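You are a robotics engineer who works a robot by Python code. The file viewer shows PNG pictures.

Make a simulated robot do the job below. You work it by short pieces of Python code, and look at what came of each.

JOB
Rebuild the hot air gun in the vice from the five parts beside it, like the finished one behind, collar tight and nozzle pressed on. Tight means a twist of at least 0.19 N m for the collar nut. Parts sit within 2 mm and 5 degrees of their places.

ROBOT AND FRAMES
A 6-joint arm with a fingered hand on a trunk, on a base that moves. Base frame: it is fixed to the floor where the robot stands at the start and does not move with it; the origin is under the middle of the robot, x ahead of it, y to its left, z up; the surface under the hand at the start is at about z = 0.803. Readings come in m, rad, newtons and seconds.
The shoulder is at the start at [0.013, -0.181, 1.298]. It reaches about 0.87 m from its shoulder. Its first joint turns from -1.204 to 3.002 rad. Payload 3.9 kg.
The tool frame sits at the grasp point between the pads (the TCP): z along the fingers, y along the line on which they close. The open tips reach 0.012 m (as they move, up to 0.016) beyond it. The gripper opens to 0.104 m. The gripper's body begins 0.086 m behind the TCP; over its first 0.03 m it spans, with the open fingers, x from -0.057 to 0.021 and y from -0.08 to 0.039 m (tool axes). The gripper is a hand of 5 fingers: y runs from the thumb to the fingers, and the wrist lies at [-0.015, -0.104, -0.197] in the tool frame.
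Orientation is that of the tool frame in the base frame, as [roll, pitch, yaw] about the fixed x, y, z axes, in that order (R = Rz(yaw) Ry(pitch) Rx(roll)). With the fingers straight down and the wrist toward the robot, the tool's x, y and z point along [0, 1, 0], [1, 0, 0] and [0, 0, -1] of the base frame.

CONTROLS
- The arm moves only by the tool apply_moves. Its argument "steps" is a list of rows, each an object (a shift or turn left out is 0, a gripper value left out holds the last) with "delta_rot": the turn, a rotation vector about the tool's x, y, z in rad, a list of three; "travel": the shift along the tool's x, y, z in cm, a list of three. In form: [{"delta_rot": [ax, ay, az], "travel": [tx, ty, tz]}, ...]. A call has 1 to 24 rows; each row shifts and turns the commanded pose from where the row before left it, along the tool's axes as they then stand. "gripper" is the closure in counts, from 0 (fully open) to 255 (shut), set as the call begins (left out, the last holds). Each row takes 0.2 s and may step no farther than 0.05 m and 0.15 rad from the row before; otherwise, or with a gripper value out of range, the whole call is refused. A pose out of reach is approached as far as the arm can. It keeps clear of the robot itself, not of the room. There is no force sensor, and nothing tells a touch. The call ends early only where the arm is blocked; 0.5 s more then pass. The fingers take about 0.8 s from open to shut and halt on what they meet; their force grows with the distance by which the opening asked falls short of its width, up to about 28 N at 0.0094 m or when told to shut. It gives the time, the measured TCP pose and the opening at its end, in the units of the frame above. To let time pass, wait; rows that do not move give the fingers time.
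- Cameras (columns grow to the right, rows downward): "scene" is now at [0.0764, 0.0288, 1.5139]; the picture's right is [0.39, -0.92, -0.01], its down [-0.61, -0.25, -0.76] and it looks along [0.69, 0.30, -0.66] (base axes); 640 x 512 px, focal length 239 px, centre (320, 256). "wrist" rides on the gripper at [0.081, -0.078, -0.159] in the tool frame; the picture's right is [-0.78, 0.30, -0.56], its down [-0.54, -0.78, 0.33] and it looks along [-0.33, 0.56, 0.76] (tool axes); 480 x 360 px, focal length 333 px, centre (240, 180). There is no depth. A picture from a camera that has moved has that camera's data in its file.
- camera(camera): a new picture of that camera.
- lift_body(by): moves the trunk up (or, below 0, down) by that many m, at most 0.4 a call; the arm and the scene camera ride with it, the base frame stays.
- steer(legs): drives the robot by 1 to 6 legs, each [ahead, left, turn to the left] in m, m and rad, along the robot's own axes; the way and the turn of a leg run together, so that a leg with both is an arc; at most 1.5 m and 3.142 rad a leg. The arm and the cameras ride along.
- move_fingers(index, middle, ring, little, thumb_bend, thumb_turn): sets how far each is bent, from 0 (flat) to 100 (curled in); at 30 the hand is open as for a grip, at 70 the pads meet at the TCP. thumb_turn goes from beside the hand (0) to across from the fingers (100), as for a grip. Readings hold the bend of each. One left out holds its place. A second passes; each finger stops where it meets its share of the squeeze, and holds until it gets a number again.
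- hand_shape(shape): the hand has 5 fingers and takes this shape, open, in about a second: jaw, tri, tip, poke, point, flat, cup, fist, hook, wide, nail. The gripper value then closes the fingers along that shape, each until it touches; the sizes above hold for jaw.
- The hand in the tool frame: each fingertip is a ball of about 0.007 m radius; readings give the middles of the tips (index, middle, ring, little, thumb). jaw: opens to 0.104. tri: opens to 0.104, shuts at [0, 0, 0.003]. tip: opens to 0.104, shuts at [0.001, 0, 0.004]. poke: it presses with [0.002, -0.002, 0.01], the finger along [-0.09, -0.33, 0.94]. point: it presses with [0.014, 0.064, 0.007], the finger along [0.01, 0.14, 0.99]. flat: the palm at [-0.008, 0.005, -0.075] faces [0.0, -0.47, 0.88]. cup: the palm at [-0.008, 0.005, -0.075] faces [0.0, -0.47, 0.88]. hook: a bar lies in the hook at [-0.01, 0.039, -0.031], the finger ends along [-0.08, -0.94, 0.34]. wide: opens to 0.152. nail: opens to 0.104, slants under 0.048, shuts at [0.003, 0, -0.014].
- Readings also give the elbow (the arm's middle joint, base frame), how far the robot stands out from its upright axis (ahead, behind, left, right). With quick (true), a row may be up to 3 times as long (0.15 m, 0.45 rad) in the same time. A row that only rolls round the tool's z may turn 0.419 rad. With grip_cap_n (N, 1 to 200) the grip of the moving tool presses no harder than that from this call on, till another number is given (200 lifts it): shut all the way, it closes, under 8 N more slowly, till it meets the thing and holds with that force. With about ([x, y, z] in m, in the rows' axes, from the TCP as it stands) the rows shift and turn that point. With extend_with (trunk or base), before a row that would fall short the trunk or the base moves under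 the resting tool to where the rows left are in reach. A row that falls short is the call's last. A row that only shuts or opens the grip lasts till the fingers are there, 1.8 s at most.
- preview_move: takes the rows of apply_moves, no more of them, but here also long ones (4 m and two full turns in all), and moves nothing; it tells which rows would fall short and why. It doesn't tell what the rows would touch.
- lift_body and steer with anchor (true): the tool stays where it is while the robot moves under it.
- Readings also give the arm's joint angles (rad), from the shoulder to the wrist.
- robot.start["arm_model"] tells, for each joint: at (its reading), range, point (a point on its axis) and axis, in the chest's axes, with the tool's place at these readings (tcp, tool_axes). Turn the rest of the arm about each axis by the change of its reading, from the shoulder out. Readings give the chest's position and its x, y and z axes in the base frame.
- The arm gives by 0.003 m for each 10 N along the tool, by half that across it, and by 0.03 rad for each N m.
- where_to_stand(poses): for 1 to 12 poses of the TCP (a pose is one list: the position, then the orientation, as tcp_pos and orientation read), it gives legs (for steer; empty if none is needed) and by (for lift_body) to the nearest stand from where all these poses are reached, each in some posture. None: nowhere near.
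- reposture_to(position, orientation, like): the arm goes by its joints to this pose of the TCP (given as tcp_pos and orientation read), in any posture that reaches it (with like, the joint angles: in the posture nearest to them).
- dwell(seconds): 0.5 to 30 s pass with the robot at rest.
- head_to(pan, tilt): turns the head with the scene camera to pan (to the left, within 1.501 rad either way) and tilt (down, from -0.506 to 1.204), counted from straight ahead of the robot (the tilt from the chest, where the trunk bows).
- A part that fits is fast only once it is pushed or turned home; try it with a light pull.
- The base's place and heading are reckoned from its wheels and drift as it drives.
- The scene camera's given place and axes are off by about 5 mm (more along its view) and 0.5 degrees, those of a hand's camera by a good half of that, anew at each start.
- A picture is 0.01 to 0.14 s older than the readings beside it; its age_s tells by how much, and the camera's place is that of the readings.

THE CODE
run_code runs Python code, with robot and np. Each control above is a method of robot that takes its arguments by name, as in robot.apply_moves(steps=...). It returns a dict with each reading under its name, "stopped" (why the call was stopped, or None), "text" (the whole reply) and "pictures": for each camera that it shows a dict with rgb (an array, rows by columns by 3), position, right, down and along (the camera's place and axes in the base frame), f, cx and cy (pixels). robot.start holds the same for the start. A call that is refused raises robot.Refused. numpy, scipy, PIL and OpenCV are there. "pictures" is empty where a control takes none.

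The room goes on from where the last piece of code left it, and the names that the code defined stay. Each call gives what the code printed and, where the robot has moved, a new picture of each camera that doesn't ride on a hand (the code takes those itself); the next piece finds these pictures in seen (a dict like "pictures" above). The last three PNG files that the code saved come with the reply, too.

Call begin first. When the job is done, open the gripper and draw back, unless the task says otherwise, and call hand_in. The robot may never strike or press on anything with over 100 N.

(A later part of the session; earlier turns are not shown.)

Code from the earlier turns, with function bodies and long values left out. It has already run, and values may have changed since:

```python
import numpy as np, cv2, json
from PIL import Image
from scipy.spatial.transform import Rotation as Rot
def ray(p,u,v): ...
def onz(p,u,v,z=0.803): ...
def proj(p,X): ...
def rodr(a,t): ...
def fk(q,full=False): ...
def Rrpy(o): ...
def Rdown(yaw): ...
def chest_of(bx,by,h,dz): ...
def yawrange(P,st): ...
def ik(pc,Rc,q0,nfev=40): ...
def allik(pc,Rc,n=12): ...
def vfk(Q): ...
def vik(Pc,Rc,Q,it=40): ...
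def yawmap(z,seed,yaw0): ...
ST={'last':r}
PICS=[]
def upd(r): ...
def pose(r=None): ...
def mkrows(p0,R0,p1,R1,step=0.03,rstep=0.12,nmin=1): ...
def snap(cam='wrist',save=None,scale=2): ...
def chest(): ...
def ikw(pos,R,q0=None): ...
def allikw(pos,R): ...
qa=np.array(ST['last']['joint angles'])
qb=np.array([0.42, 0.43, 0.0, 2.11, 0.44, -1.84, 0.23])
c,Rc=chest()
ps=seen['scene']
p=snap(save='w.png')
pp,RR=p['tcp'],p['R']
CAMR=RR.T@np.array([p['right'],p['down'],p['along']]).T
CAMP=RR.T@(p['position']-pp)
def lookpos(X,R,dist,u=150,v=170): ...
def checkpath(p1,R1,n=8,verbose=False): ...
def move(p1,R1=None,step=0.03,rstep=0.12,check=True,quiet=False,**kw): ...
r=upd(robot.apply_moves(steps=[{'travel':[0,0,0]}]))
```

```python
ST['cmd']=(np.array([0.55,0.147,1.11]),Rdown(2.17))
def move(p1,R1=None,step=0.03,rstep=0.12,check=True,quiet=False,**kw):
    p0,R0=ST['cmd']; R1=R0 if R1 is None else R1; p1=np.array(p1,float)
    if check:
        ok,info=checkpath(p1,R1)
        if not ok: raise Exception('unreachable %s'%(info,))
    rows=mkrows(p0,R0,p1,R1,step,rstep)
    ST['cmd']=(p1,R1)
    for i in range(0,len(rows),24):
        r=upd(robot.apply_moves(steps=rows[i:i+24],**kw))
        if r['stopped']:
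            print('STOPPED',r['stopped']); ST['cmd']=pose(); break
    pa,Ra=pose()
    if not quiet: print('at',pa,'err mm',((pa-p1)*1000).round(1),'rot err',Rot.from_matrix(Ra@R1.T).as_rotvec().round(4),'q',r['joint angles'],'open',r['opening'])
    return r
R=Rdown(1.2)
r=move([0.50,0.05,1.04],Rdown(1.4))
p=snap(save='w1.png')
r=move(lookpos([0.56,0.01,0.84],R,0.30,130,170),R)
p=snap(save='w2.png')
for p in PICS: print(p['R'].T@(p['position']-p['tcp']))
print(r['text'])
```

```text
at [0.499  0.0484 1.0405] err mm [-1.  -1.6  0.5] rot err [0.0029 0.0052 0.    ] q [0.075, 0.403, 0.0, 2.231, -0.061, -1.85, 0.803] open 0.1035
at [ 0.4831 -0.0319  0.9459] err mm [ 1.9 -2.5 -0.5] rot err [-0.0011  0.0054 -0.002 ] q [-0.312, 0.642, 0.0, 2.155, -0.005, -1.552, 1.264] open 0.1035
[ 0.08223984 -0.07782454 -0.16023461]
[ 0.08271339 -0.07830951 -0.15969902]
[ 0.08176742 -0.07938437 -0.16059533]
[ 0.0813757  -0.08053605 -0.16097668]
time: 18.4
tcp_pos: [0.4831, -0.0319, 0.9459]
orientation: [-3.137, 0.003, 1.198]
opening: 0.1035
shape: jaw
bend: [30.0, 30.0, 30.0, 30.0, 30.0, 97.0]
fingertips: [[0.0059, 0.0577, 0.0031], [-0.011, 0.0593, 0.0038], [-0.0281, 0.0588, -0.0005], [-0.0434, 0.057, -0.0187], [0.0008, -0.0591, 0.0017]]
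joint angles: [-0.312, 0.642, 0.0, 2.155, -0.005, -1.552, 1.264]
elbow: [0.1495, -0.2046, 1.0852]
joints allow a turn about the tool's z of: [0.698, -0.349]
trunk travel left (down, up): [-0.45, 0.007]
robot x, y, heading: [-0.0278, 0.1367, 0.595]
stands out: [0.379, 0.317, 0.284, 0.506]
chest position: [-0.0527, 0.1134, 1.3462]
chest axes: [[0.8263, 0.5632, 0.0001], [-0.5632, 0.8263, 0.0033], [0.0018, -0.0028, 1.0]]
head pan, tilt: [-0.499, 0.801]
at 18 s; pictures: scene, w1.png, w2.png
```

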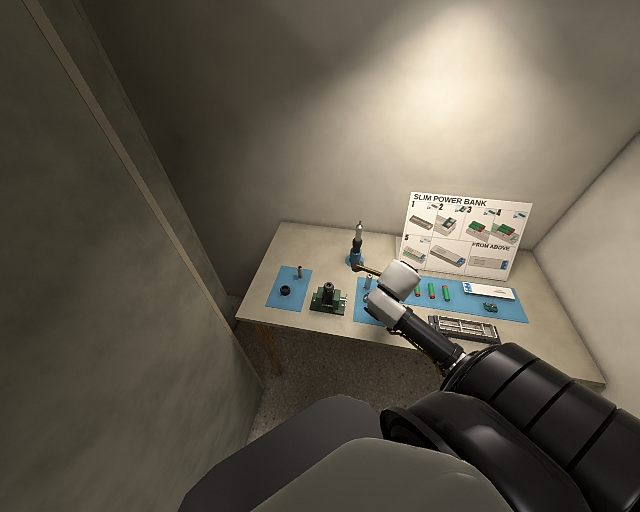

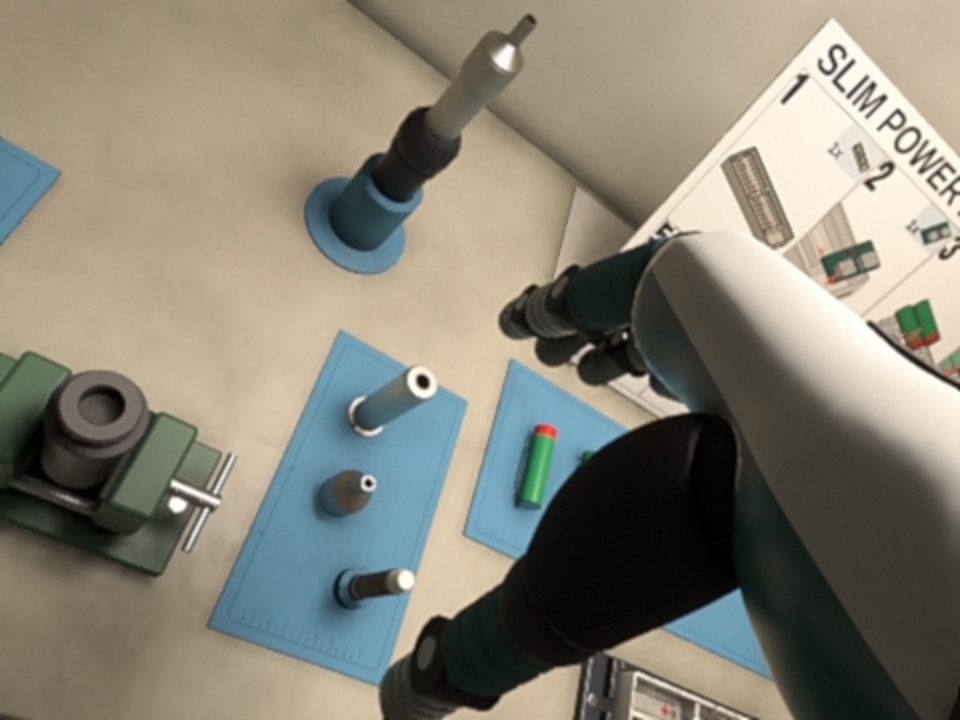

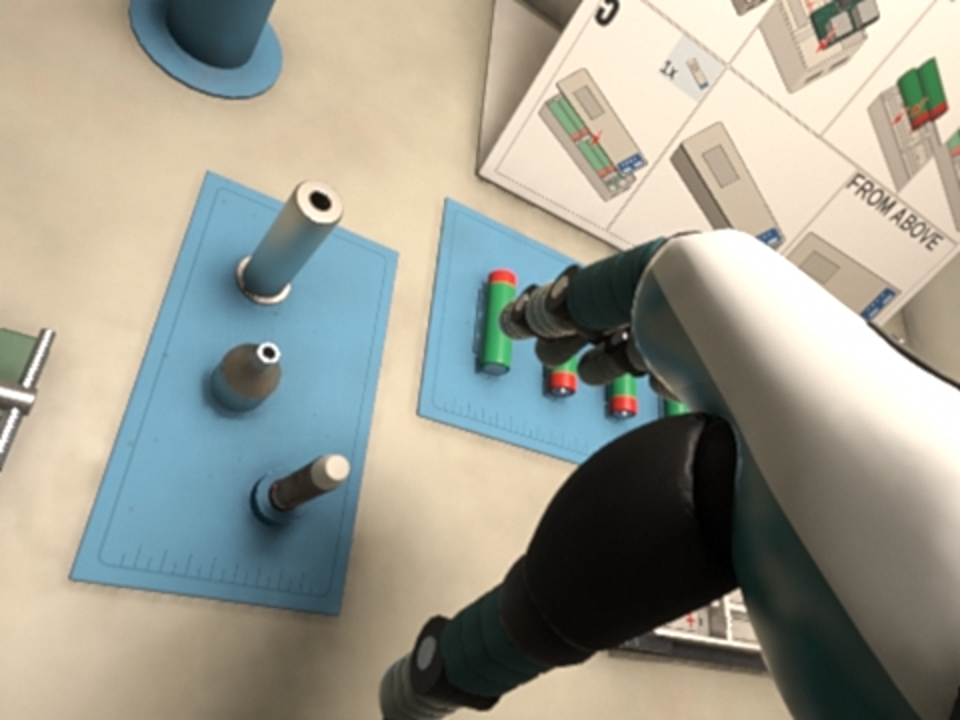

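```python
def settle(t=0.6):
    return upd(robot.dwell(seconds=t))
def crop(p,box,save,scale=6,gain=1.0,gamma=1.0,grid=True):
    x0,y0,x1,y1=box
    a=p['rgb'].astype(np.float32)/255
    M=np.array([[scale,0,-x0*scale+ (scale/2-0.5)],[0,scale,-y0*scale+(scale/2-0.5)]],np.float32)
    b=cv2.warpAffine(a,M,((x1-x0)*scale,(y1-y0)*scale),flags=cv2.INTER_CUBIC)
    b=(np.clip(b*gain,0,1)**gamma*255).astype(np.uint8).copy()
    if grid:
        for x in range((x0//10+1)*10,x1,10):
            X=int((x-x0)*scale); cv2.line(b,(X,0),(X,8),(255,255,0),1)
            if x%20==0: cv2.putText(b,str(x),(X-12,20),0,0.4,(255,255,0),1)
        for y in range((y0//10+1)*10,y1,10):
            Y=int((y-y0)*scale); cv2.line(b,(0,Y),(8,Y),(255,255,0),1)
            if y%20==0: cv2.putText(b,str(y),(10,Y+4),0,0.4,(255,255,0),1)
    if save: Image.fromarray(b).save(save)
    return b
for k in range(3):
    r=settle(); p=snap(); print(r['tcp_pos'],r['orientation'],p['position'],p['R'].T@(p['position']-p['tcp']))
crop(p,(90,80,200,280),'a.png',6,gamma=0.8)
crop(PICS[2],(140,0,290,150),'b.png',6,gamma=0.7)
```

```text
[0.4832, -0.0318, 0.946] [-3.137, 0.003, 1.198] [0.4386 0.0736 1.107 ] [ 0.08143271 -0.08066514 -0.16087625]
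[0.4831, -0.0318, 0.9459] [-3.137, 0.003, 1.198] [0.4386 0.0736 1.107 ] [ 0.08146883 -0.08057247 -0.16097679]
[0.4831, -0.0318, 0.9459] [-3.137, 0.003, 1.198] [0.4386 0.0736 1.107 ] [ 0.08146883 -0.08057247 -0.16097679]
at 20 s; pictures: scene, a.png, b.png
```

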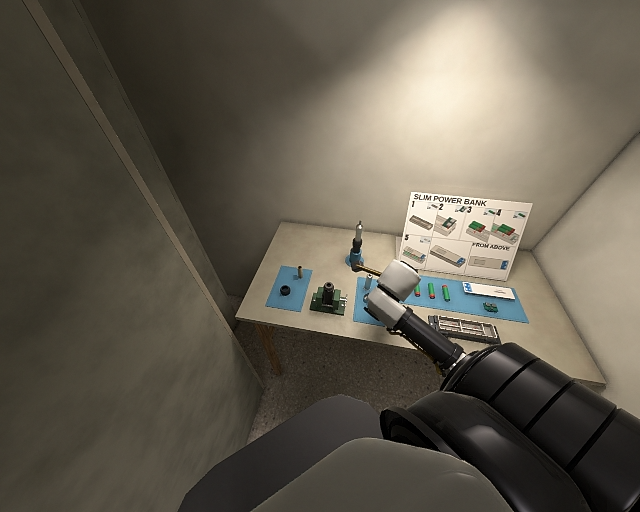

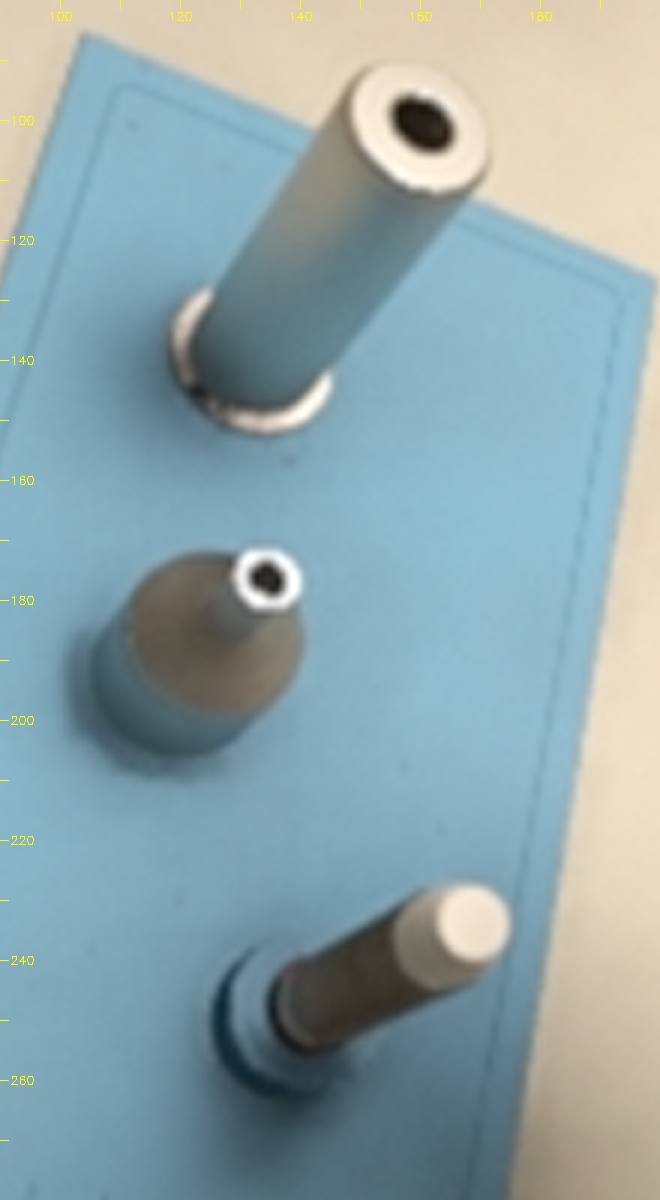

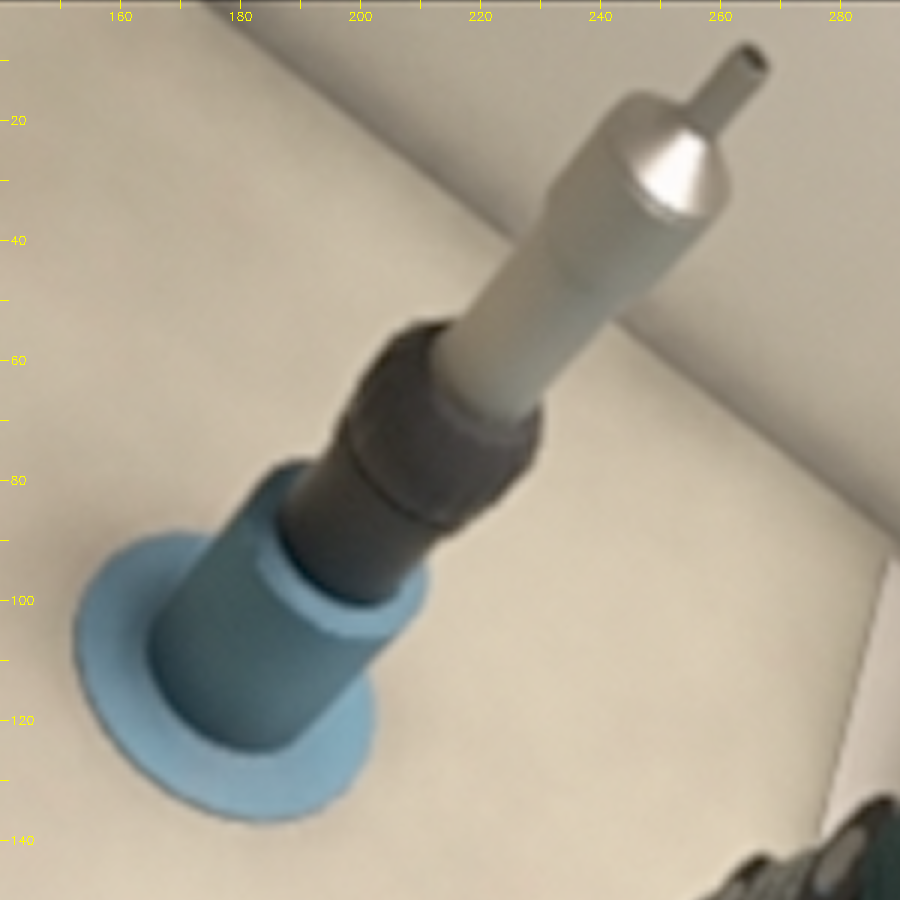

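```python
def shot(save=None):
    settle(0.5); p=snap(save=save); p['cmd']=ST['cmd']; return p
PICS[-1]['cmd']=ST['cmd']
def tri(obs):
    A=np.zeros((3,3));b=np.zeros(3)
    for p,u,v in obs:
        o,d=ray(p,u,v); M=np.eye(3)-np.outer(d,d); A+=M;b+=M@o
    X=np.linalg.solve(A,b); return X,[ (proj(p,X)-[u,v]).round(1) for p,u,v in obs]
print('handle top',tri([(PICS[1],213/2,580/2),(PICS[2],102/2,405/2)]))
print('tube top',tri([(PICS[3],320/2,202/2),(PICS[2],423/2,381/2)]))
print('nozzle top',tri([(PICS[3],268/2,353/2),(PICS[2],367/2,483/2)]))
print('heater top',tri([(PICS[3],337/2,467/2),(PICS[2],405/2,579/2)]))
print('mat',tri([(PICS[3],208/2,171/2),(PICS[2],341/2,330/2)]))
for yaw in (0.6,0.9,1.2,1.5,1.8,2.2,2.6,3.0):
    R=Rdown(yaw); print(yaw,[ [q.round(1).tolist() for q in allikw(X,R) if q[1]<1.2 and q[5]<0] for X in ([0.507,-0.008,0.87],[0.615,0.012,0.87])])
```

```text
handle top (array([0.53512322, 0.14694154, 0.87605884]), [array([0.7, 0.2]), array([-0.8,  0.3])])
tube top (array([ 0.61175586, -0.00118185,  0.87685638]), [array([ 0.9, -0.4]), array([-0.7,  0.2])])
nozzle top (array([0.55287223, 0.00372206, 0.8437899 ]), [array([ 0.5, -0.5]), array([-0.4,  0.2])])
heater top (array([ 0.50188019, -0.0209262 ,  0.86937397]), [array([ 0.5, -0.6]), array([-0.4,  0.4])])
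mat (array([0.66328904, 0.03442257, 0.80115739]), [array([ 0.7, -0.4]), array([-0.5,  0.2])])
0.6 [[[0.0, 0.3, 0.0, 1.7, -0.4, -1.7, 1.5]], [[0.4, 0.3, 0.0, 1.2, -0.4, -1.5, 1.5]]]
0.9 [[[-0.1, 0.3, 0.0, 1.8, -0.3, -1.5, 1.3]], [[0.3, 0.3, 0.0, 1.3, -0.3, -1.4, 1.2]]]
1.2 [[[-0.2, 0.4, 0.0, 1.8, -0.2, -1.3, 1.1]], [[0.2, 0.4, 0.0, 1.4, -0.2, -1.2, 1.0]]]
1.5 [[[-0.3, 0.5, 0.0, 1.9, -0.0, -1.2, 0.9]], [[0.1, 0.5, 0.0, 1.5, 0.1, -1.1, 0.7]]]
1.8 [[[-0.3, 0.7, 0.0, 1.9, 0.2, -1.0, 0.7]], [[0.1, 0.6, 0.0, 1.5, 0.3, -1.0, 0.4]]]
2.2 [[[-0.4, 0.8, 0.0, 1.9, 0.6, -0.8, 0.3]], [[0.1, 0.7, 0.0, 1.5, 0.7, -0.9, -0.1]]]
2.6 [[[-0.3, 1.0, 0.0, 1.8, 1.1, -0.8, -0.3]], [[0.2, 0.7, 0.0, 1.3, 1.1, -1.1, -0.7]]]
3.0 [[[-0.2, 0.9, 0.0, 1.7, 1.4, -1.0, -0.9]], [[0.4, 0.7, 0.0, 1.1, 1.2, -1.3, -1.2]]]
at 20 s; pictures: none, as the robot has not moved
```

```python
HT=np.array([0.535,0.147,0.876])
views=[]
def tryview(X,yaw,dist,u,v,zmin=0.92):
    R=Rdown(yaw); P_=lookpos(X,R,dist,u,v)
    if P_[2]<zmin: print('low',P_); return None
    if np.hypot(P_[0]-0.757,P_[1]-0.055)<0.13 or P_[1]>0.36: print('near',P_); return None
    try: move(P_,R,quiet=True)
    except Exception as e: print(e); return None
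    p=shot(); print(p['id'],P_.round(3),yaw); return p
a=[tryview([0.55,0,0.84],0.6,0.28,150,170),
tryview([0.54,0.08,0.85],1.3,0.28,150,170),
tryview(HT,1.3,0.235,160,200),
tryview(HT,1.8,0.235,160,200),
tryview(HT,2.4,0.235,160,200),
tryview(HT,3.1,0.235,160,200)]
def sheet(ps,save,cols=2):
    ps=[p for p in ps if p is not None]; n=len(ps); rows=(n+cols-1)//cols
    S=np.zeros((rows*360,cols*480,3),np.uint8)
    for i,p in enumerate(ps):
        im=p['rgb'].copy(); cv2.putText(im,str(p['id']),(440,350),0,0.6,(255,0,0),2)
        S[i//cols*360:(i//cols+1)*360,i%cols*480:(i%cols+1)*480]=im
    Image.fromarray(S).save(save)
sheet(a,'a.png')
```

```text
7 [0.474 0.017 0.924] 0.6
8 [0.471 0.044 0.934] 1.3
9 [0.503 0.113 0.925] 1.3
10 [0.523 0.101 0.925] 1.8
11 [0.551 0.103 0.925] 2.4
12 [0.576 0.123 0.925] 3.1
at 34 s; pictures: scene, a.png
```

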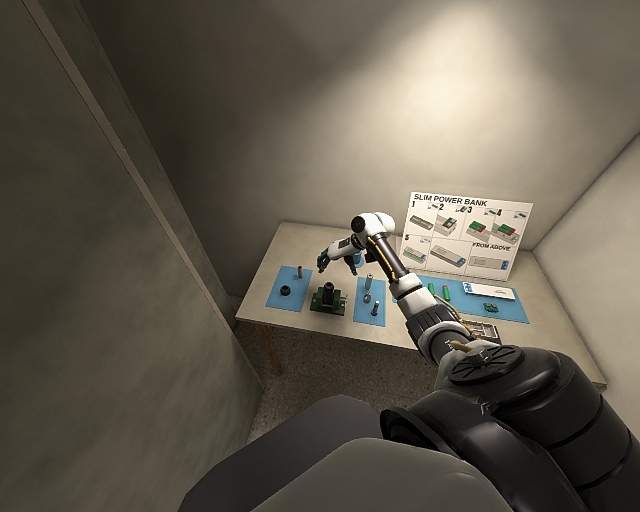

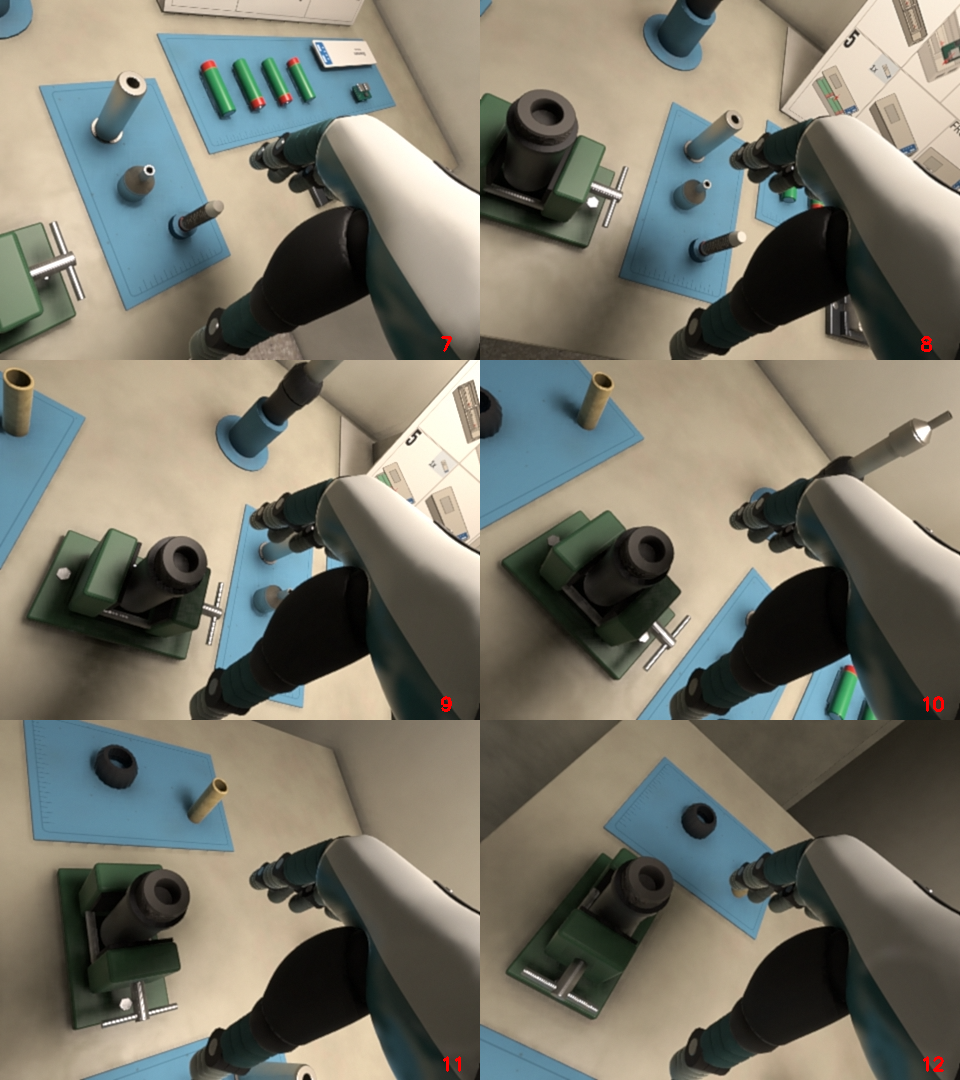

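```python
print('handle top',tri([(PICS[9],181,194),(PICS[10],168,186),(PICS[11],165,166),(PICS[12],171,160),(PICS[8],62,108)]))
crop(PICS[8],(0,70,150,220),'a.png',6,gamma=0.6)
crop(PICS[11],(70,120,220,270),'b.png',6,gamma=0.55)
crop(PICS[8],(180,160,290,280),'c.png',8,gamma=0.7)
```

```text
handle top (array([0.52113335, 0.15146728, 0.92406141]), [array([-0.7,  1.9]), array([ 1.1, -1.3]), array([1.7, 2. ]), array([-2.5, -0.4]), array([-2.5, -2.9])])
at 34 s; pictures: a.png, b.png, c.png
```

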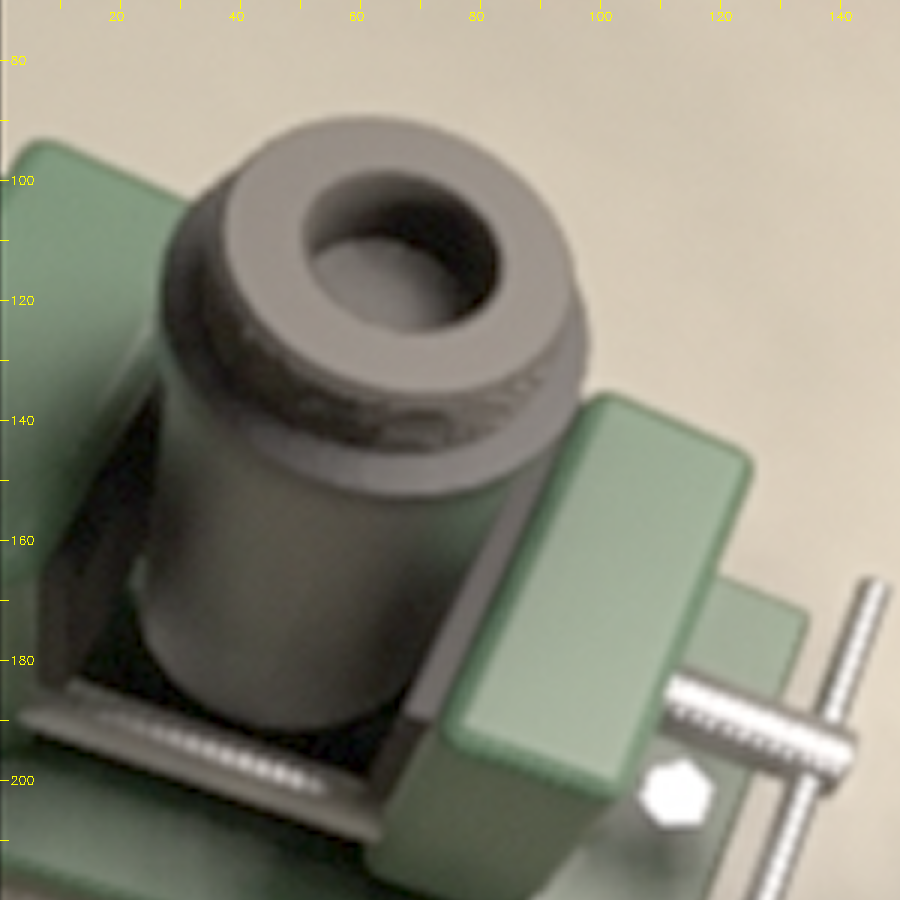

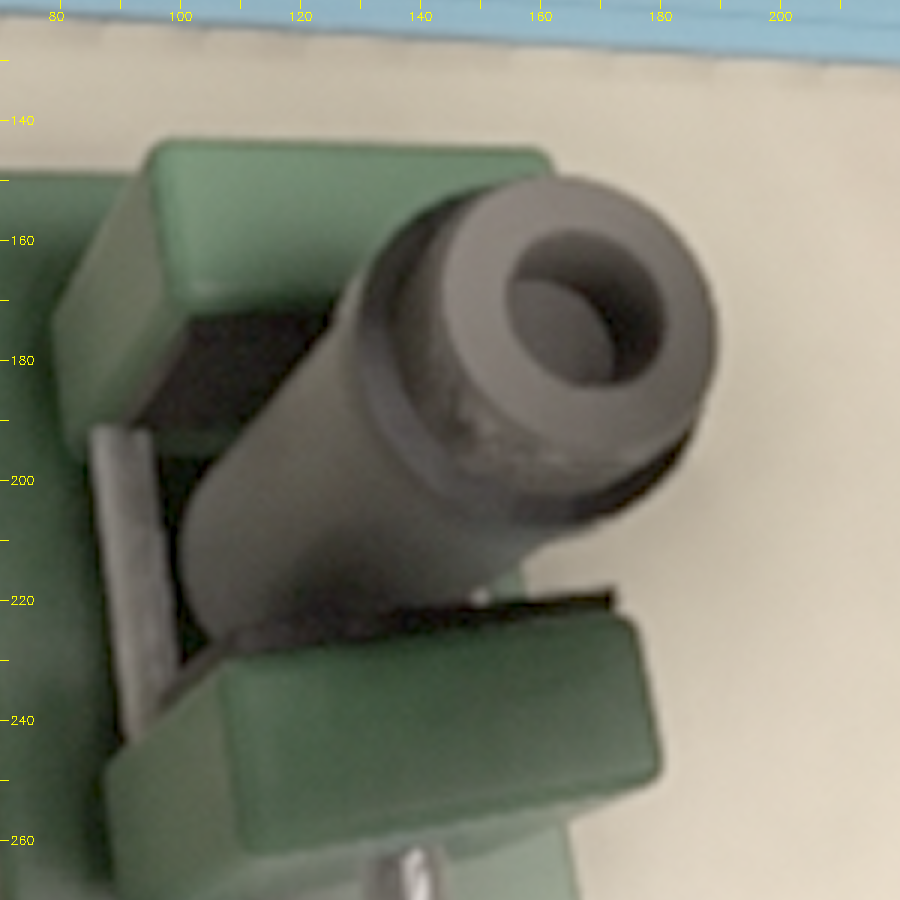

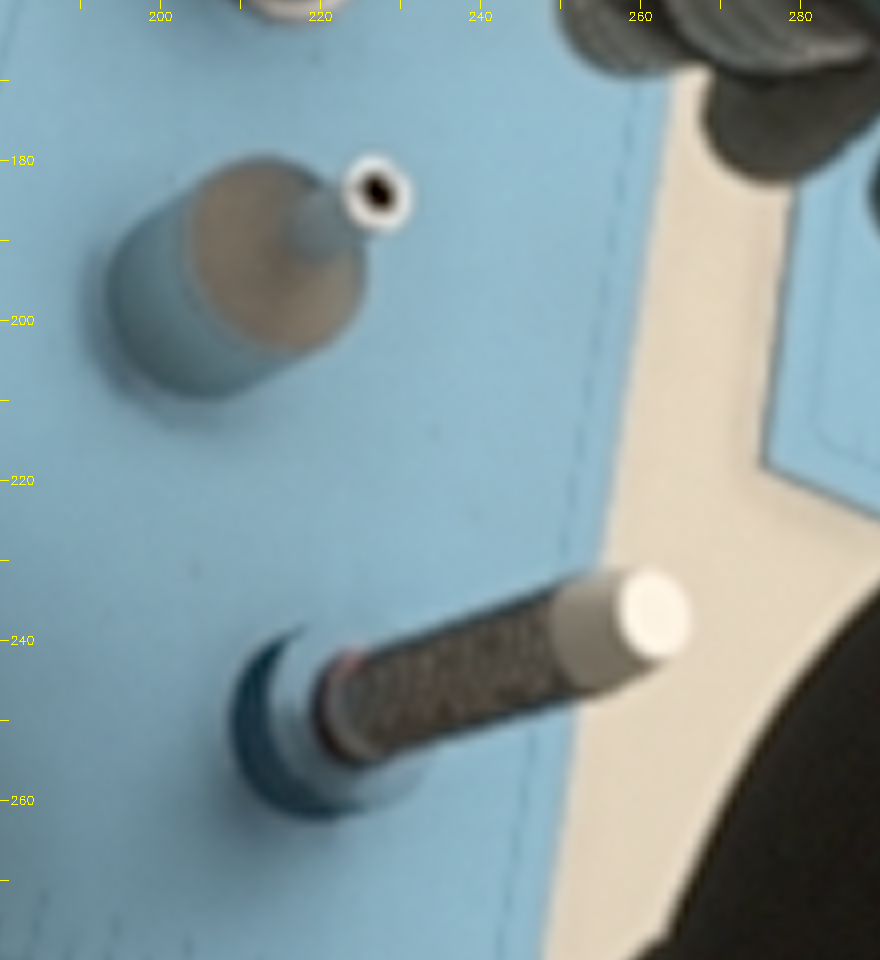

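```python
move(ST['cmd'][0]+[0,0,0.05],quiet=True)
b=[tryview([0.60,0.29,0.82],2.6,0.33,150,170,0.95),
tryview([0.60,0.29,0.82],2.2,0.33,150,150,0.95),
tryview([0.58,0.23,0.84],1.8,0.31,140,170,0.95),
tryview([0.56,0.2,0.88],2.2,0.30,140,200,0.95),
tryview([0.52,0.15,0.92],1.5,0.235,190,230,0.95),
tryview([0.52,0.15,0.92],2.7,0.235,190,230,0.95)]
sheet(b,'a.png')
```

```text
low [0.59962692 0.19564386 0.94722117]
low [0.55743357 0.18650812 0.93989465]
13 [0.527 0.159 0.953] 1.8
14 [0.552 0.139 0.992] 2.2
15 [0.506 0.137 0.966] 1.5
16 [0.528 0.132 0.966] 2.7
at 45 s; pictures: scene, a.png
```

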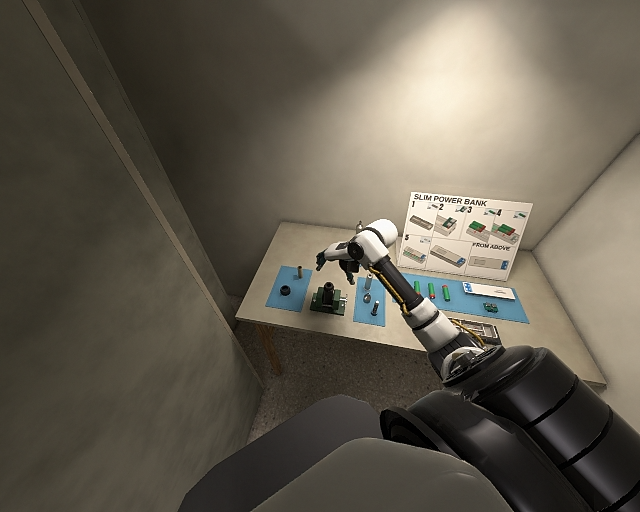

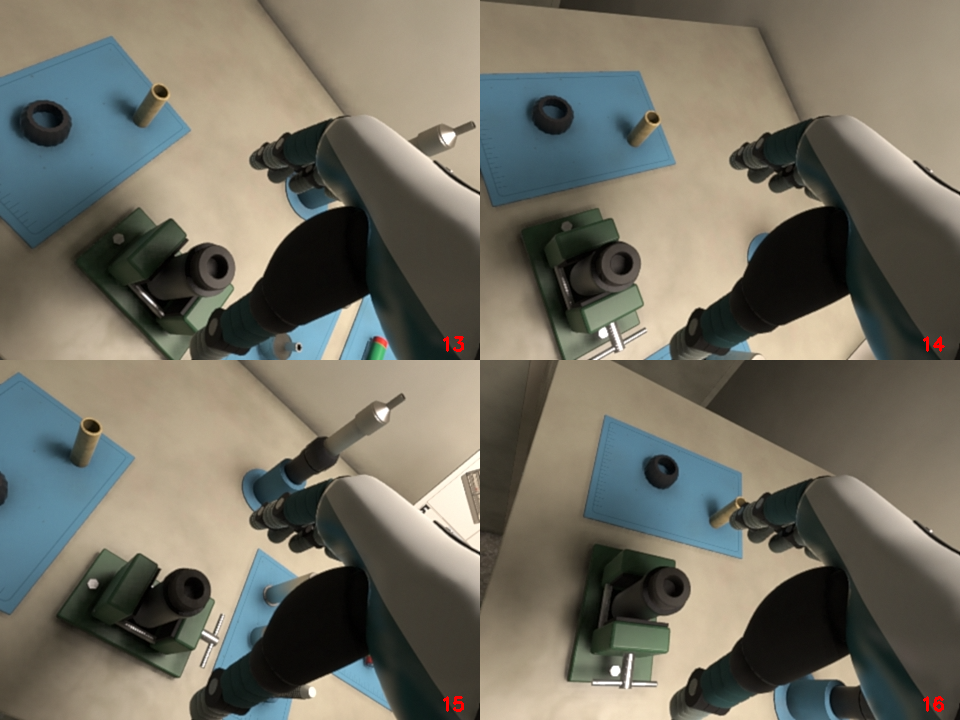

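```python
print('handle top',tri([(PICS[9],183,193),(PICS[10],170,187),(PICS[11],168,171),(PICS[12],171,160),(PICS[8],67,112),(PICS[13],216,266),(PICS[14],141,264),(PICS[15],194,227),(PICS[16],193,227)]))
move([0.58,0.27,0.966],Rdown(2.4),quiet=True)
c_=[tryview([0.59,0.31,0.82],2.6,0.26,170,200,0.88),
tryview([0.59,0.31,0.82],2.0,0.26,170,200,0.88)]
sheet(c_,'a.png')
crop(PICS[-1],(80,130,260,260),'b.png',6,gamma=0.6)
```

```text
handle top (array([0.52106196, 0.14994833, 0.92434791]), [array([0. , 3.6]), array([ 1.3, -0.5]), array([-0.5, -0.6]), array([-3.5,  1.5]), array([-4.3, -5.8]), array([2.3, 0.6]), array([-1. ,  0.8]), array([-1.9, -1.5]), array([0.9, 1.4])])
17 [0.598 0.263 0.888] 2.6
18 [0.571 0.267 0.888] 2.0
at 50 s; pictures: scene, a.png, b.png
```

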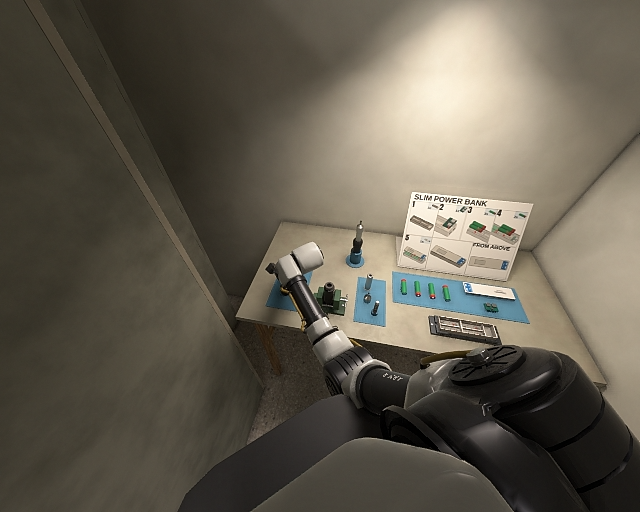

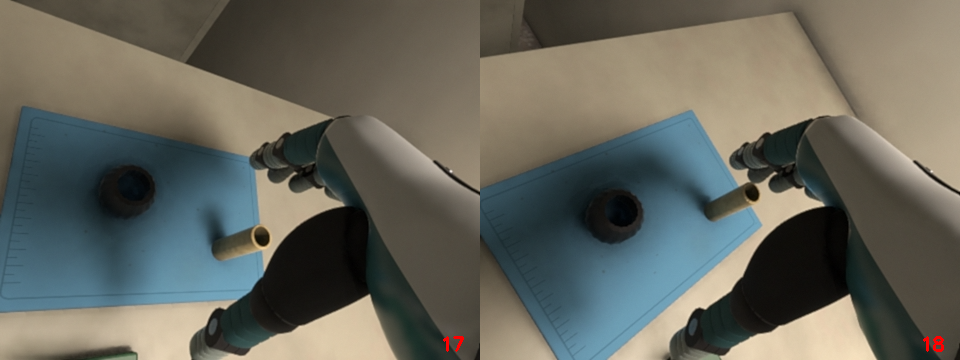

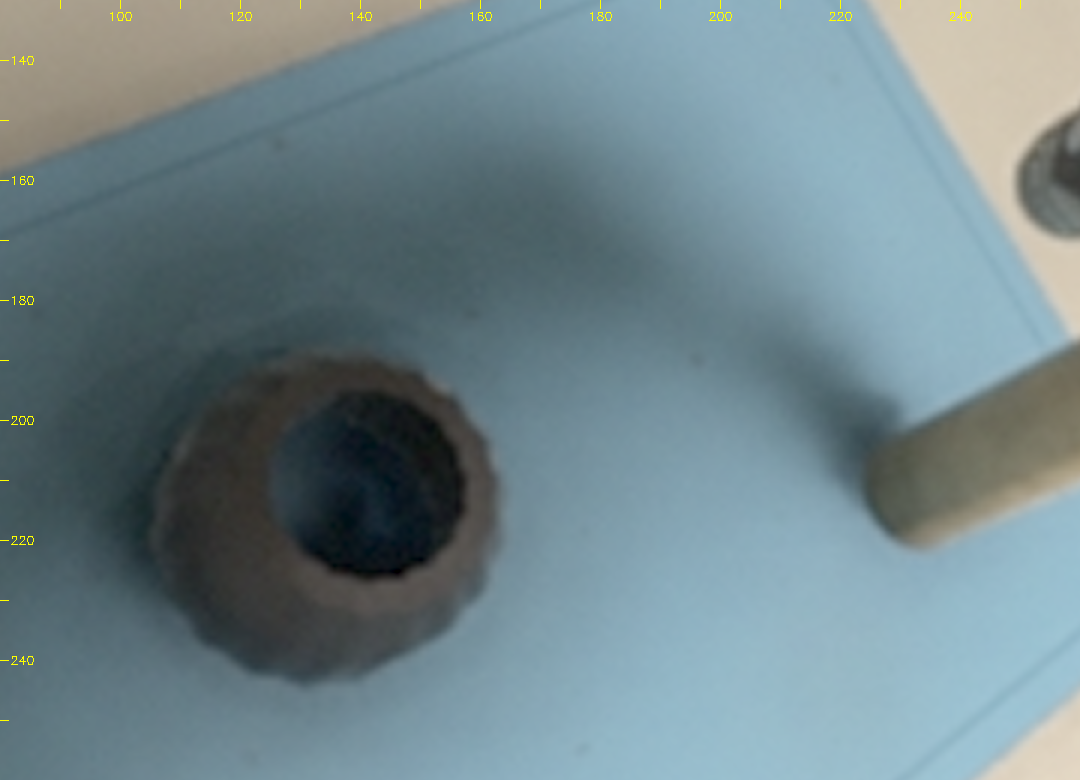

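```python
move(ST['cmd'][0]+[0,0,0.09],quiet=True)
print('collar top',tri([(PICS[17],132,186),(PICS[18],142,210),(PICS[13],47,114),(PICS[14],72,108),(PICS[11],120,40),(PICS[16],185,107)]))
print('mica top',tri([(PICS[17],261,238),(PICS[18],272,192),(PICS[13],161,91),(PICS[14],173,118),(PICS[11],220,66),(PICS[15],92,66),(PICS[9],18,18)]))
print('tube top',tri([(PICS[3],320/2,202/2),(PICS[2],423/2,381/2),(PICS[7],132,83),(PICS[8],255,119)]))
print('nozzle top',tri([(PICS[3],268/2,353/2),(PICS[2],367/2,483/2),(PICS[7],149,170),(PICS[8],227,184)]))
print('heater top',tri([(PICS[3],337/2,467/2),(PICS[2],405/2,579/2),(PICS[7],218,206),(PICS[8],262,237)]))
print('model top',tri([(PICS[2],265,10),(PICS[10],471,53),(PICS[13],473,124),(PICS[15],403,36)]))
print('matR',[onz(PICS[3],u/2,v/2).round(4) for u,v in [(208,171),(399,254),(340,614),(69,578)]])
print('matR',[onz(PICS[7],u,v).round(4) for u,v in [(39,85),(156,78),(230,255),(128,309)]])
print('matL',[onz(PICS[16],u,v).round(4) for u,v in [(126,55),(262,113),(262,198),(104,156)]])
print('matL',[onz(PICS[13],u,v).round(4) for u,v in [(111,37),(191,130),(33,247)]])
print('matP',[onz(PICS[7],u,v).round(4) for u,v in [(157,33),(209,153),(396,105)]],[onz(PICS[3],u/2,v/2).round(4) for u,v in [(446,197),(417,415)]])
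print('table',onz(PICS[14],279,27),onz(PICS[14],10,7),onz(PICS[18],313,13),onz(PICS[18],0,57))
print('modelbase',onz(PICS[2],177.5,113),onz(PICS[9],242,83))
```

```text
collar top (array([0.56165783, 0.31491252, 0.82912803]), [array([0.4, 1.7]), array([-2.3, -0.2]), array([-1. ,  0.9]), array([1.1, 0.6]), array([-0.6, -2.2]), array([1.2, 0.7])])
mica top (array([0.63884082, 0.26734754, 0.86418434]), [array([0.6, 2.9]), array([0.4, 0.9]), array([-0.3,  0.6]), array([-0.8,  1.1]), array([0.7, 0.5]), array([-2.6, -2.9]), array([-2.2, -1.7])])
tube top (array([0.60572997, 0.00234423, 0.88450351]), [array([-0.3, -0.6]), array([-1.2,  1.6]), array([-1. , -3.6]), array([0.5, 1. ])])
nozzle top (array([0.54777978, 0.00776605, 0.85466334]), [array([-1. , -0.4]), array([-0.6,  1.6]), array([-1.1, -2.2]), array([1. , 0.3])])
heater top (array([ 0.49802628, -0.01499899,  0.88134855]), [array([-1.1,  0.1]), array([-0.8,  1.8]), array([-0.4, -2.3]), array([ 0.8, -0.4])])
model top (array([0.75046076, 0.0488118 , 1.01579586]), [array([-1.2, -0.7]), array([-0.8,  2.3]), array([1.1, 0.9]), array([ 0.4, -1.9])])
matR [array([0.6612, 0.0352, 0.803 ]), array([ 0.6499, -0.0743,  0.803 ]), array([ 0.4519, -0.054 ,  0.803 ]), array([0.4625, 0.0555, 0.803 ])]
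matR [array([0.6587, 0.0345, 0.803 ]), array([ 0.647 , -0.0762,  0.803 ]), array([ 0.4481, -0.0534,  0.803 ]), array([0.4589, 0.0535, 0.803 ])]
matL [array([0.4973, 0.3825, 0.803 ]), array([0.6968, 0.3634, 0.803 ]), array([0.6819, 0.2293, 0.803 ]), array([0.4831, 0.2485, 0.803 ])]
matL [array([0.6939, 0.3571, 0.803 ]), array([0.6819, 0.224 , 0.803 ]), array([0.4841, 0.2445, 0.803 ])]
matP [array([ 0.7003, -0.1068,  0.803 ]), array([ 0.5513, -0.0909,  0.803 ]), array([ 0.5048, -0.558 ,  0.803 ])] [array([ 0.7036, -0.1055,  0.803 ]), array([ 0.5535, -0.0899,  0.803 ])]
table [0.99825335 0.42159621 0.803     ] [0.55761805 0.4541477  0.803     ] [0.99021574 0.41508021 0.803     ] [0.5584922  0.45999131 0.803     ]
modelbase [0.74920927 0.04789378 0.803     ] [0.74926577 0.04904395 0.803     ]
at 51 s; pictures: scene
```

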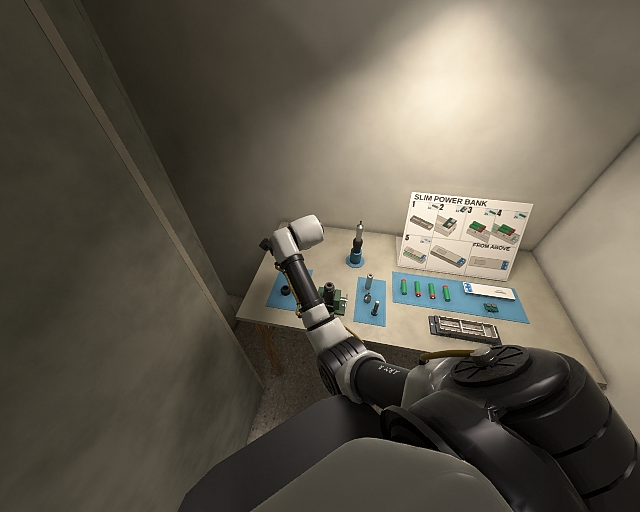

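```python
from scipy.ndimage import map_coordinates, gaussian_filter
def orth(M):
    u,_,vt=np.linalg.svd(M); return u@vt
def rawcam(p): return np.array(p['position']),orth(np.array([p['right'],p['down'],p['along']]).T)
def pj(cam,X,f=332.9):
    C,R=cam; Y=(np.atleast_2d(X)-C)@R; return np.c_[240+f*Y[:,0]/Y[:,2],180+f*Y[:,1]/Y[:,2]],Y[:,2]
def cray(cam,u,v,f=332.9):
    d=cam[1]@np.array([(u-240)/f,(v-180)/f,1]); return cam[0],d/np.linalg.norm(d)
def conz(cam,u,v,z):
    o,d=cray(cam,u,v); return o+d*(z-o[2])/d[2]
G=dict(zt=0.804,ang=-0.103,
 Rx=0.555,Ry=-0.0095,Rl=0.2,Rw=0.11,Lx=0.589,Ly=0.302,Ll=0.2,Lw=0.134,Px=0.702,Py=-0.106,Pl=0.15,
 hx=0.521,hy=0.150,hz=0.924,hr=0.0145,hs=0.008,hd=0.009,hz2=0.914,hr2=0.018,
 tx=0.606,ty=0.002,tz=0.884,tr=0.0095,th=0.004,tf=0.013,tfz=0.806,
 nx=0.548,ny=0.0075,nz=0.854,nr=0.004,nR=0.012,nz2=0.830,
 ex=0.498,ey=-0.015,ez=0.881,er=0.004,eR=0.0055,es=0.011,
 mx=0.639,my=0.267,mz=0.864,mr=0.008,mi=0.0062,
 cx=0.5617,cy=0.315,cz=0.829,ci=0.0112,
 gx=0.7495,gy=0.0485,gr=0.035,gz=0.806)
def circ(c,r,t,ax=None):
    if ax is None: e1=np.array([1.,0,0]);e2=np.array([0,1.,0])
    else:
        e1=np.cross([0,1.,0],ax); e1/=np.linalg.norm(e1); e2=np.cross(ax,e1)
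    return np.array(c)+r*(np.outer(np.cos(t),e1)+np.outer(np.sin(t),e2))
def arc(c,r,C,t):  # t: angle from direction to camera
    a=np.arctan2(C[1]-c[1],C[0]-c[0]); return circ(c,r,a+t)
def sil(cx,cy,r,z0,z1,C,sg,t):
    d=np.hypot(C[0]-cx,C[1]-cy); a=np.arctan2(C[1]-cy,C[0]-cx)+sg*np.arccos(min(r/d,0.999))
    return np.c_[np.full(len(t),cx+r*np.cos(a)),np.full(len(t),cy+r*np.sin(a)),z0+(z1-z0)*t]
def seg(a,b,t): return np.array(a)+np.outer(t,np.array(b)-np.array(a))
def matc(G,k):
    u=np.array([np.cos(G['ang']),np.sin(G['ang']),0]); v=np.array([-u[1],u[0],0])
    if k=='P':
        a=np.array([G['Px'],G['Py'],G['zt']]); return [a-v*0.3,a,a-u*G['Pl'],a-u*G['Pl']-v*0.3]
    c=np.array([G[k+'x'],G[k+'y'],G['zt']]); l=G[k+'l']/2;w=G[k+'w']/2
    return [c+u*l+v*w,c+u*l-v*w,c-u*l-v*w,c-u*l+v*w]
FE={}
L40=np.linspace(0.03,0.97,30); FULL=np.linspace(0,2*np.pi,32,endpoint=False); NEAR=np.linspace(-1.3,1.3,16); L8=np.linspace(0.1,0.9,10)
for k in 'RLP':
    for i in range(4 if k!='P' else 3):
        FE['mat%s%d'%(k,i)]=(lambda G,C,t,k=k,i=i:seg(matc(G,k)[i],matc(G,k)[(i+1)%4],t),L40)
def addc(name,x,y,z,r,t=FULL): FE[name]=(lambda G,C,t:arc([G[x],G[y],G[z]],G[r],C,t),t)
def adds(name,x,y,r,z0,z1):
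    for sg in(1,-1): FE[name+str(sg)]=(lambda G,C,t,sg=sg:sil(G[x],G[y],G[r],z0,z1,C,sg,t),L8)
addc('h_out','hx','hy','hz','hr');addc('h_in','hx','hy','hz','hs');addc('h_sh','hx','hy','hz2','hr2',NEAR)
FE['h_bot']=(lambda G,C,t:arc([G['hx'],G['hy'],G['hz']-G['hd']],G['hs'],C,t),np.pi+np.linspace(-0.8,0.8,8))
addc('t_out','tx','ty','tz','tr');addc('t_in','tx','ty','tz','th',FULL[::2]);addc('t_fl','tx','ty','tfz','tf',NEAR*1.2);adds('t_s','tx','ty','tr',0.82,0.875)
addc('n_top','nx','ny','nz','nr',FULL[::2]);addc('n_bot','nx','ny','zt','nR',NEAR);addc('n_sh','nx','ny','nz2','nR',NEAR);adds('n_s','nx','ny','nR',0.806,0.826)
addc('e_top','ex','ey','ez','er',FULL[::2]);adds('e_s','ex','ey','eR',0.825,0.865);addc('e_st','ex','ey','zt','es',NEAR)
addc('m_out','mx','my','mz','mr');addc('m_in','mx','my','mz','mi');addc('m_bot','mx','my','zt','mr',NEAR);adds('m_s','mx','my','mr',0.81,0.855)
addc('c_in','cx','cy','cz','ci')
addc('g_b','gx','gy','gz','gr',np.linspace(-2,2,24))
HANDPOLY=np.array([[186,360],[188,335],[210,303],[250,272],[262,245],[282,218],[310,200],[285,195],[262,185],[245,165],[250,145],[280,128],[335,110],[375,110],[440,150],[480,180],[480,360]],np.int32)
HMASK=np.zeros((360,480),np.uint8); cv2.fillPoly(HMASK,[HANDPOLY],1)
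def occl(G):  # name prefix, x,y,r,z0,z1
    return {'h':[(G['hx'],G['hy'],0.021,0.8,G['hz'])],'v':[(G['hx']+0.1*dy+dx,G['hy']+dy,0.035,0.8,0.872) for dy in(-0.03,0,0.03) for dx in (-0.005,0.005)]+[(G['hx']-0.008+dx,G['hy']-0.075,0.014,0.82,0.86) for dx in(-0.025,0,0.025)],
     't':[(G['tx'],G['ty'],0.013,0.8,G['tz'])],'n':[(G['nx'],G['ny'],0.014,0.8,G['nz'])],'e':[(G['ex'],G['ey'],0.009,0.8,G['ez'])],
     'm':[(G['mx'],G['my'],0.011,0.8,G['mz'])],'c':[(G['cx'],G['cy'],0.022,0.8,G['cz'])],'g':[(G['gx'],G['gy'],0.026,0.81,1.02)]}
def hidden(X,C,name,gone=''):
    h=np.zeros(len(X),bool)
    for k,L in occl(G).items():
        if k in gone or name.startswith(k+'_') or (k=='v' and name.startswith('h_')): continue
        for (x,y,r,z0,z1) in L:
            for z in np.linspace(z0,z1,10):
                s_=(z-X[:,2])/(C[2]-X[:,2]); Pp=X+(C-X)*s_[:,None]
                h|=(s_>0.003)&(np.hypot(Pp[:,0]-x,Pp[:,1]-y)<r)
    return h
def findedge(p,uv,n,w,thr=4):
    if 'fl' not in p: p['fl']=gaussian_filter(p['rgb'].astype(np.float32),(0.5,0.5,0))
    ss=np.arange(-w-1,w+1.01,0.25); tg=np.c_[-n[:,1],n[:,0]]; prof=0
    for o in(-0.8,0,0.8):
        Pp=uv[:,None,:]+n[:,None,:]*ss[None,:,None]+tg[:,None,:]*o-0.5
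        prof=prof+np.stack([map_coordinates(p['fl'][:,:,c],[Pp[...,1],Pp[...,0]],order=1,mode='nearest') for c in range(3)],-1)/3
    g=np.linalg.norm(prof[:,6:]-prof[:,:-6],axis=2)/1.5; s2=ss[3:-3]
    gw=g*np.exp(-0.5*(s2/(w*1.2))**2)
    k=gw.argmax(1); ok=(k>0)&(k<len(s2)-1); out=np.zeros(len(uv))
    for i in range(len(uv)):
        j=k[i]
        while 0<j<len(s2)-1 and g[i,j+1]>g[i,j]: j+=1
        while 0<j<len(s2)-1 and g[i,j-1]>g[i,j]: j-=1
        if j<=0 or j>=len(s2)-1 or g[i,j]<thr: ok[i]=False; continue
        a=max(0,j-3);b=min(len(s2),j+4); ww=np.clip(g[i,a:b]-0.7*g[i,j],0,None); out[i]=(ww*s2[a:b]).sum()/ww.sum()
    return out,ok
def match(p,cam,w,names=None,FEs=None,Gs=None,thr=4):
    FEs=FEs or FE; Gs=Gs or G; M=[]; mask=p.get('mask',HMASK); gone=p.get('gone','')
    for name,(fn,t) in FEs.items():
        if names and not any(name.startswith(a) for a in names): continue
        if name[1]=='_' and name[0] in gone: continue
        X=fn(Gs,cam[0],t); uv,z=pj(cam,X); uv2,_=pj(cam,fn(Gs,cam[0],t+1e-3))
        ok=(z>0.05)&(uv[:,0]>4)&(uv[:,0]<476)&(uv[:,1]>4)&(uv[:,1]<356)
        if not ok.any(): continue
        ok&=mask[np.clip(uv[:,1],0,359).astype(int),np.clip(uv[:,0],0,479).astype(int)]==0
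        if FEs is FE: ok&=~hidden(X,cam[0],name,gone)
        if ok.sum()<2: continue
        d=uv2-uv; d/=np.linalg.norm(d,axis=1)[:,None]; n=np.c_[d[:,1],-d[:,0]]
        o,k=findedge(p,uv[ok],n[ok],w,thr)
        if k.sum()<2: continue
        M.append((name,t[ok][k],(uv[ok]+n[ok]*o[:,None])[k],n[ok][k]))
    return M
def resid(M,cam,Gs,FEs=None,f=332.9):
    FEs=FEs or FE
    return np.concatenate([((pj(cam,FEs[nm][0](Gs,cam[0],t),f)[0]-e)*n).sum(1) for nm,t,e,n in M]) if M else np.zeros(0)
def overlay(p,cam,box=(0,0,480,360),scale=2,save=None,M=None,FEs=None,Gs=None,gamma=0.7):
    FEs=FEs or FE; Gs=Gs or G
    b=crop(p,box,None,scale,gamma=gamma)
    for name,(fn,t) in FEs.items():
        if name[1]=='_' and name[0] in p.get('gone',''): continue
        uv,z=pj(cam,fn(Gs,cam[0],t))
        for a in uv[z>0.03]:
            a=(a-box[:2])*scale
            if np.abs(a).max()<5000: cv2.circle(b,(int(a[0]),int(a[1])),1,(255,0,0),-1)
    for nm,t,e,n in (M or []):
        for a in e:
            a=(a-box[:2])*scale; cv2.circle(b,(int(a[0]),int(a[1])),1,(0,255,0),-1)
    if save: Image.fromarray(b).save(save)
    return b
for i,nm in((8,'a.png'),(13,'b.png')):
    p=PICS[i]; overlay(p,rawcam(p),save=nm,M=match(p,rawcam(p),4))
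```

```text
at 51 s; pictures: a.png, b.png
```

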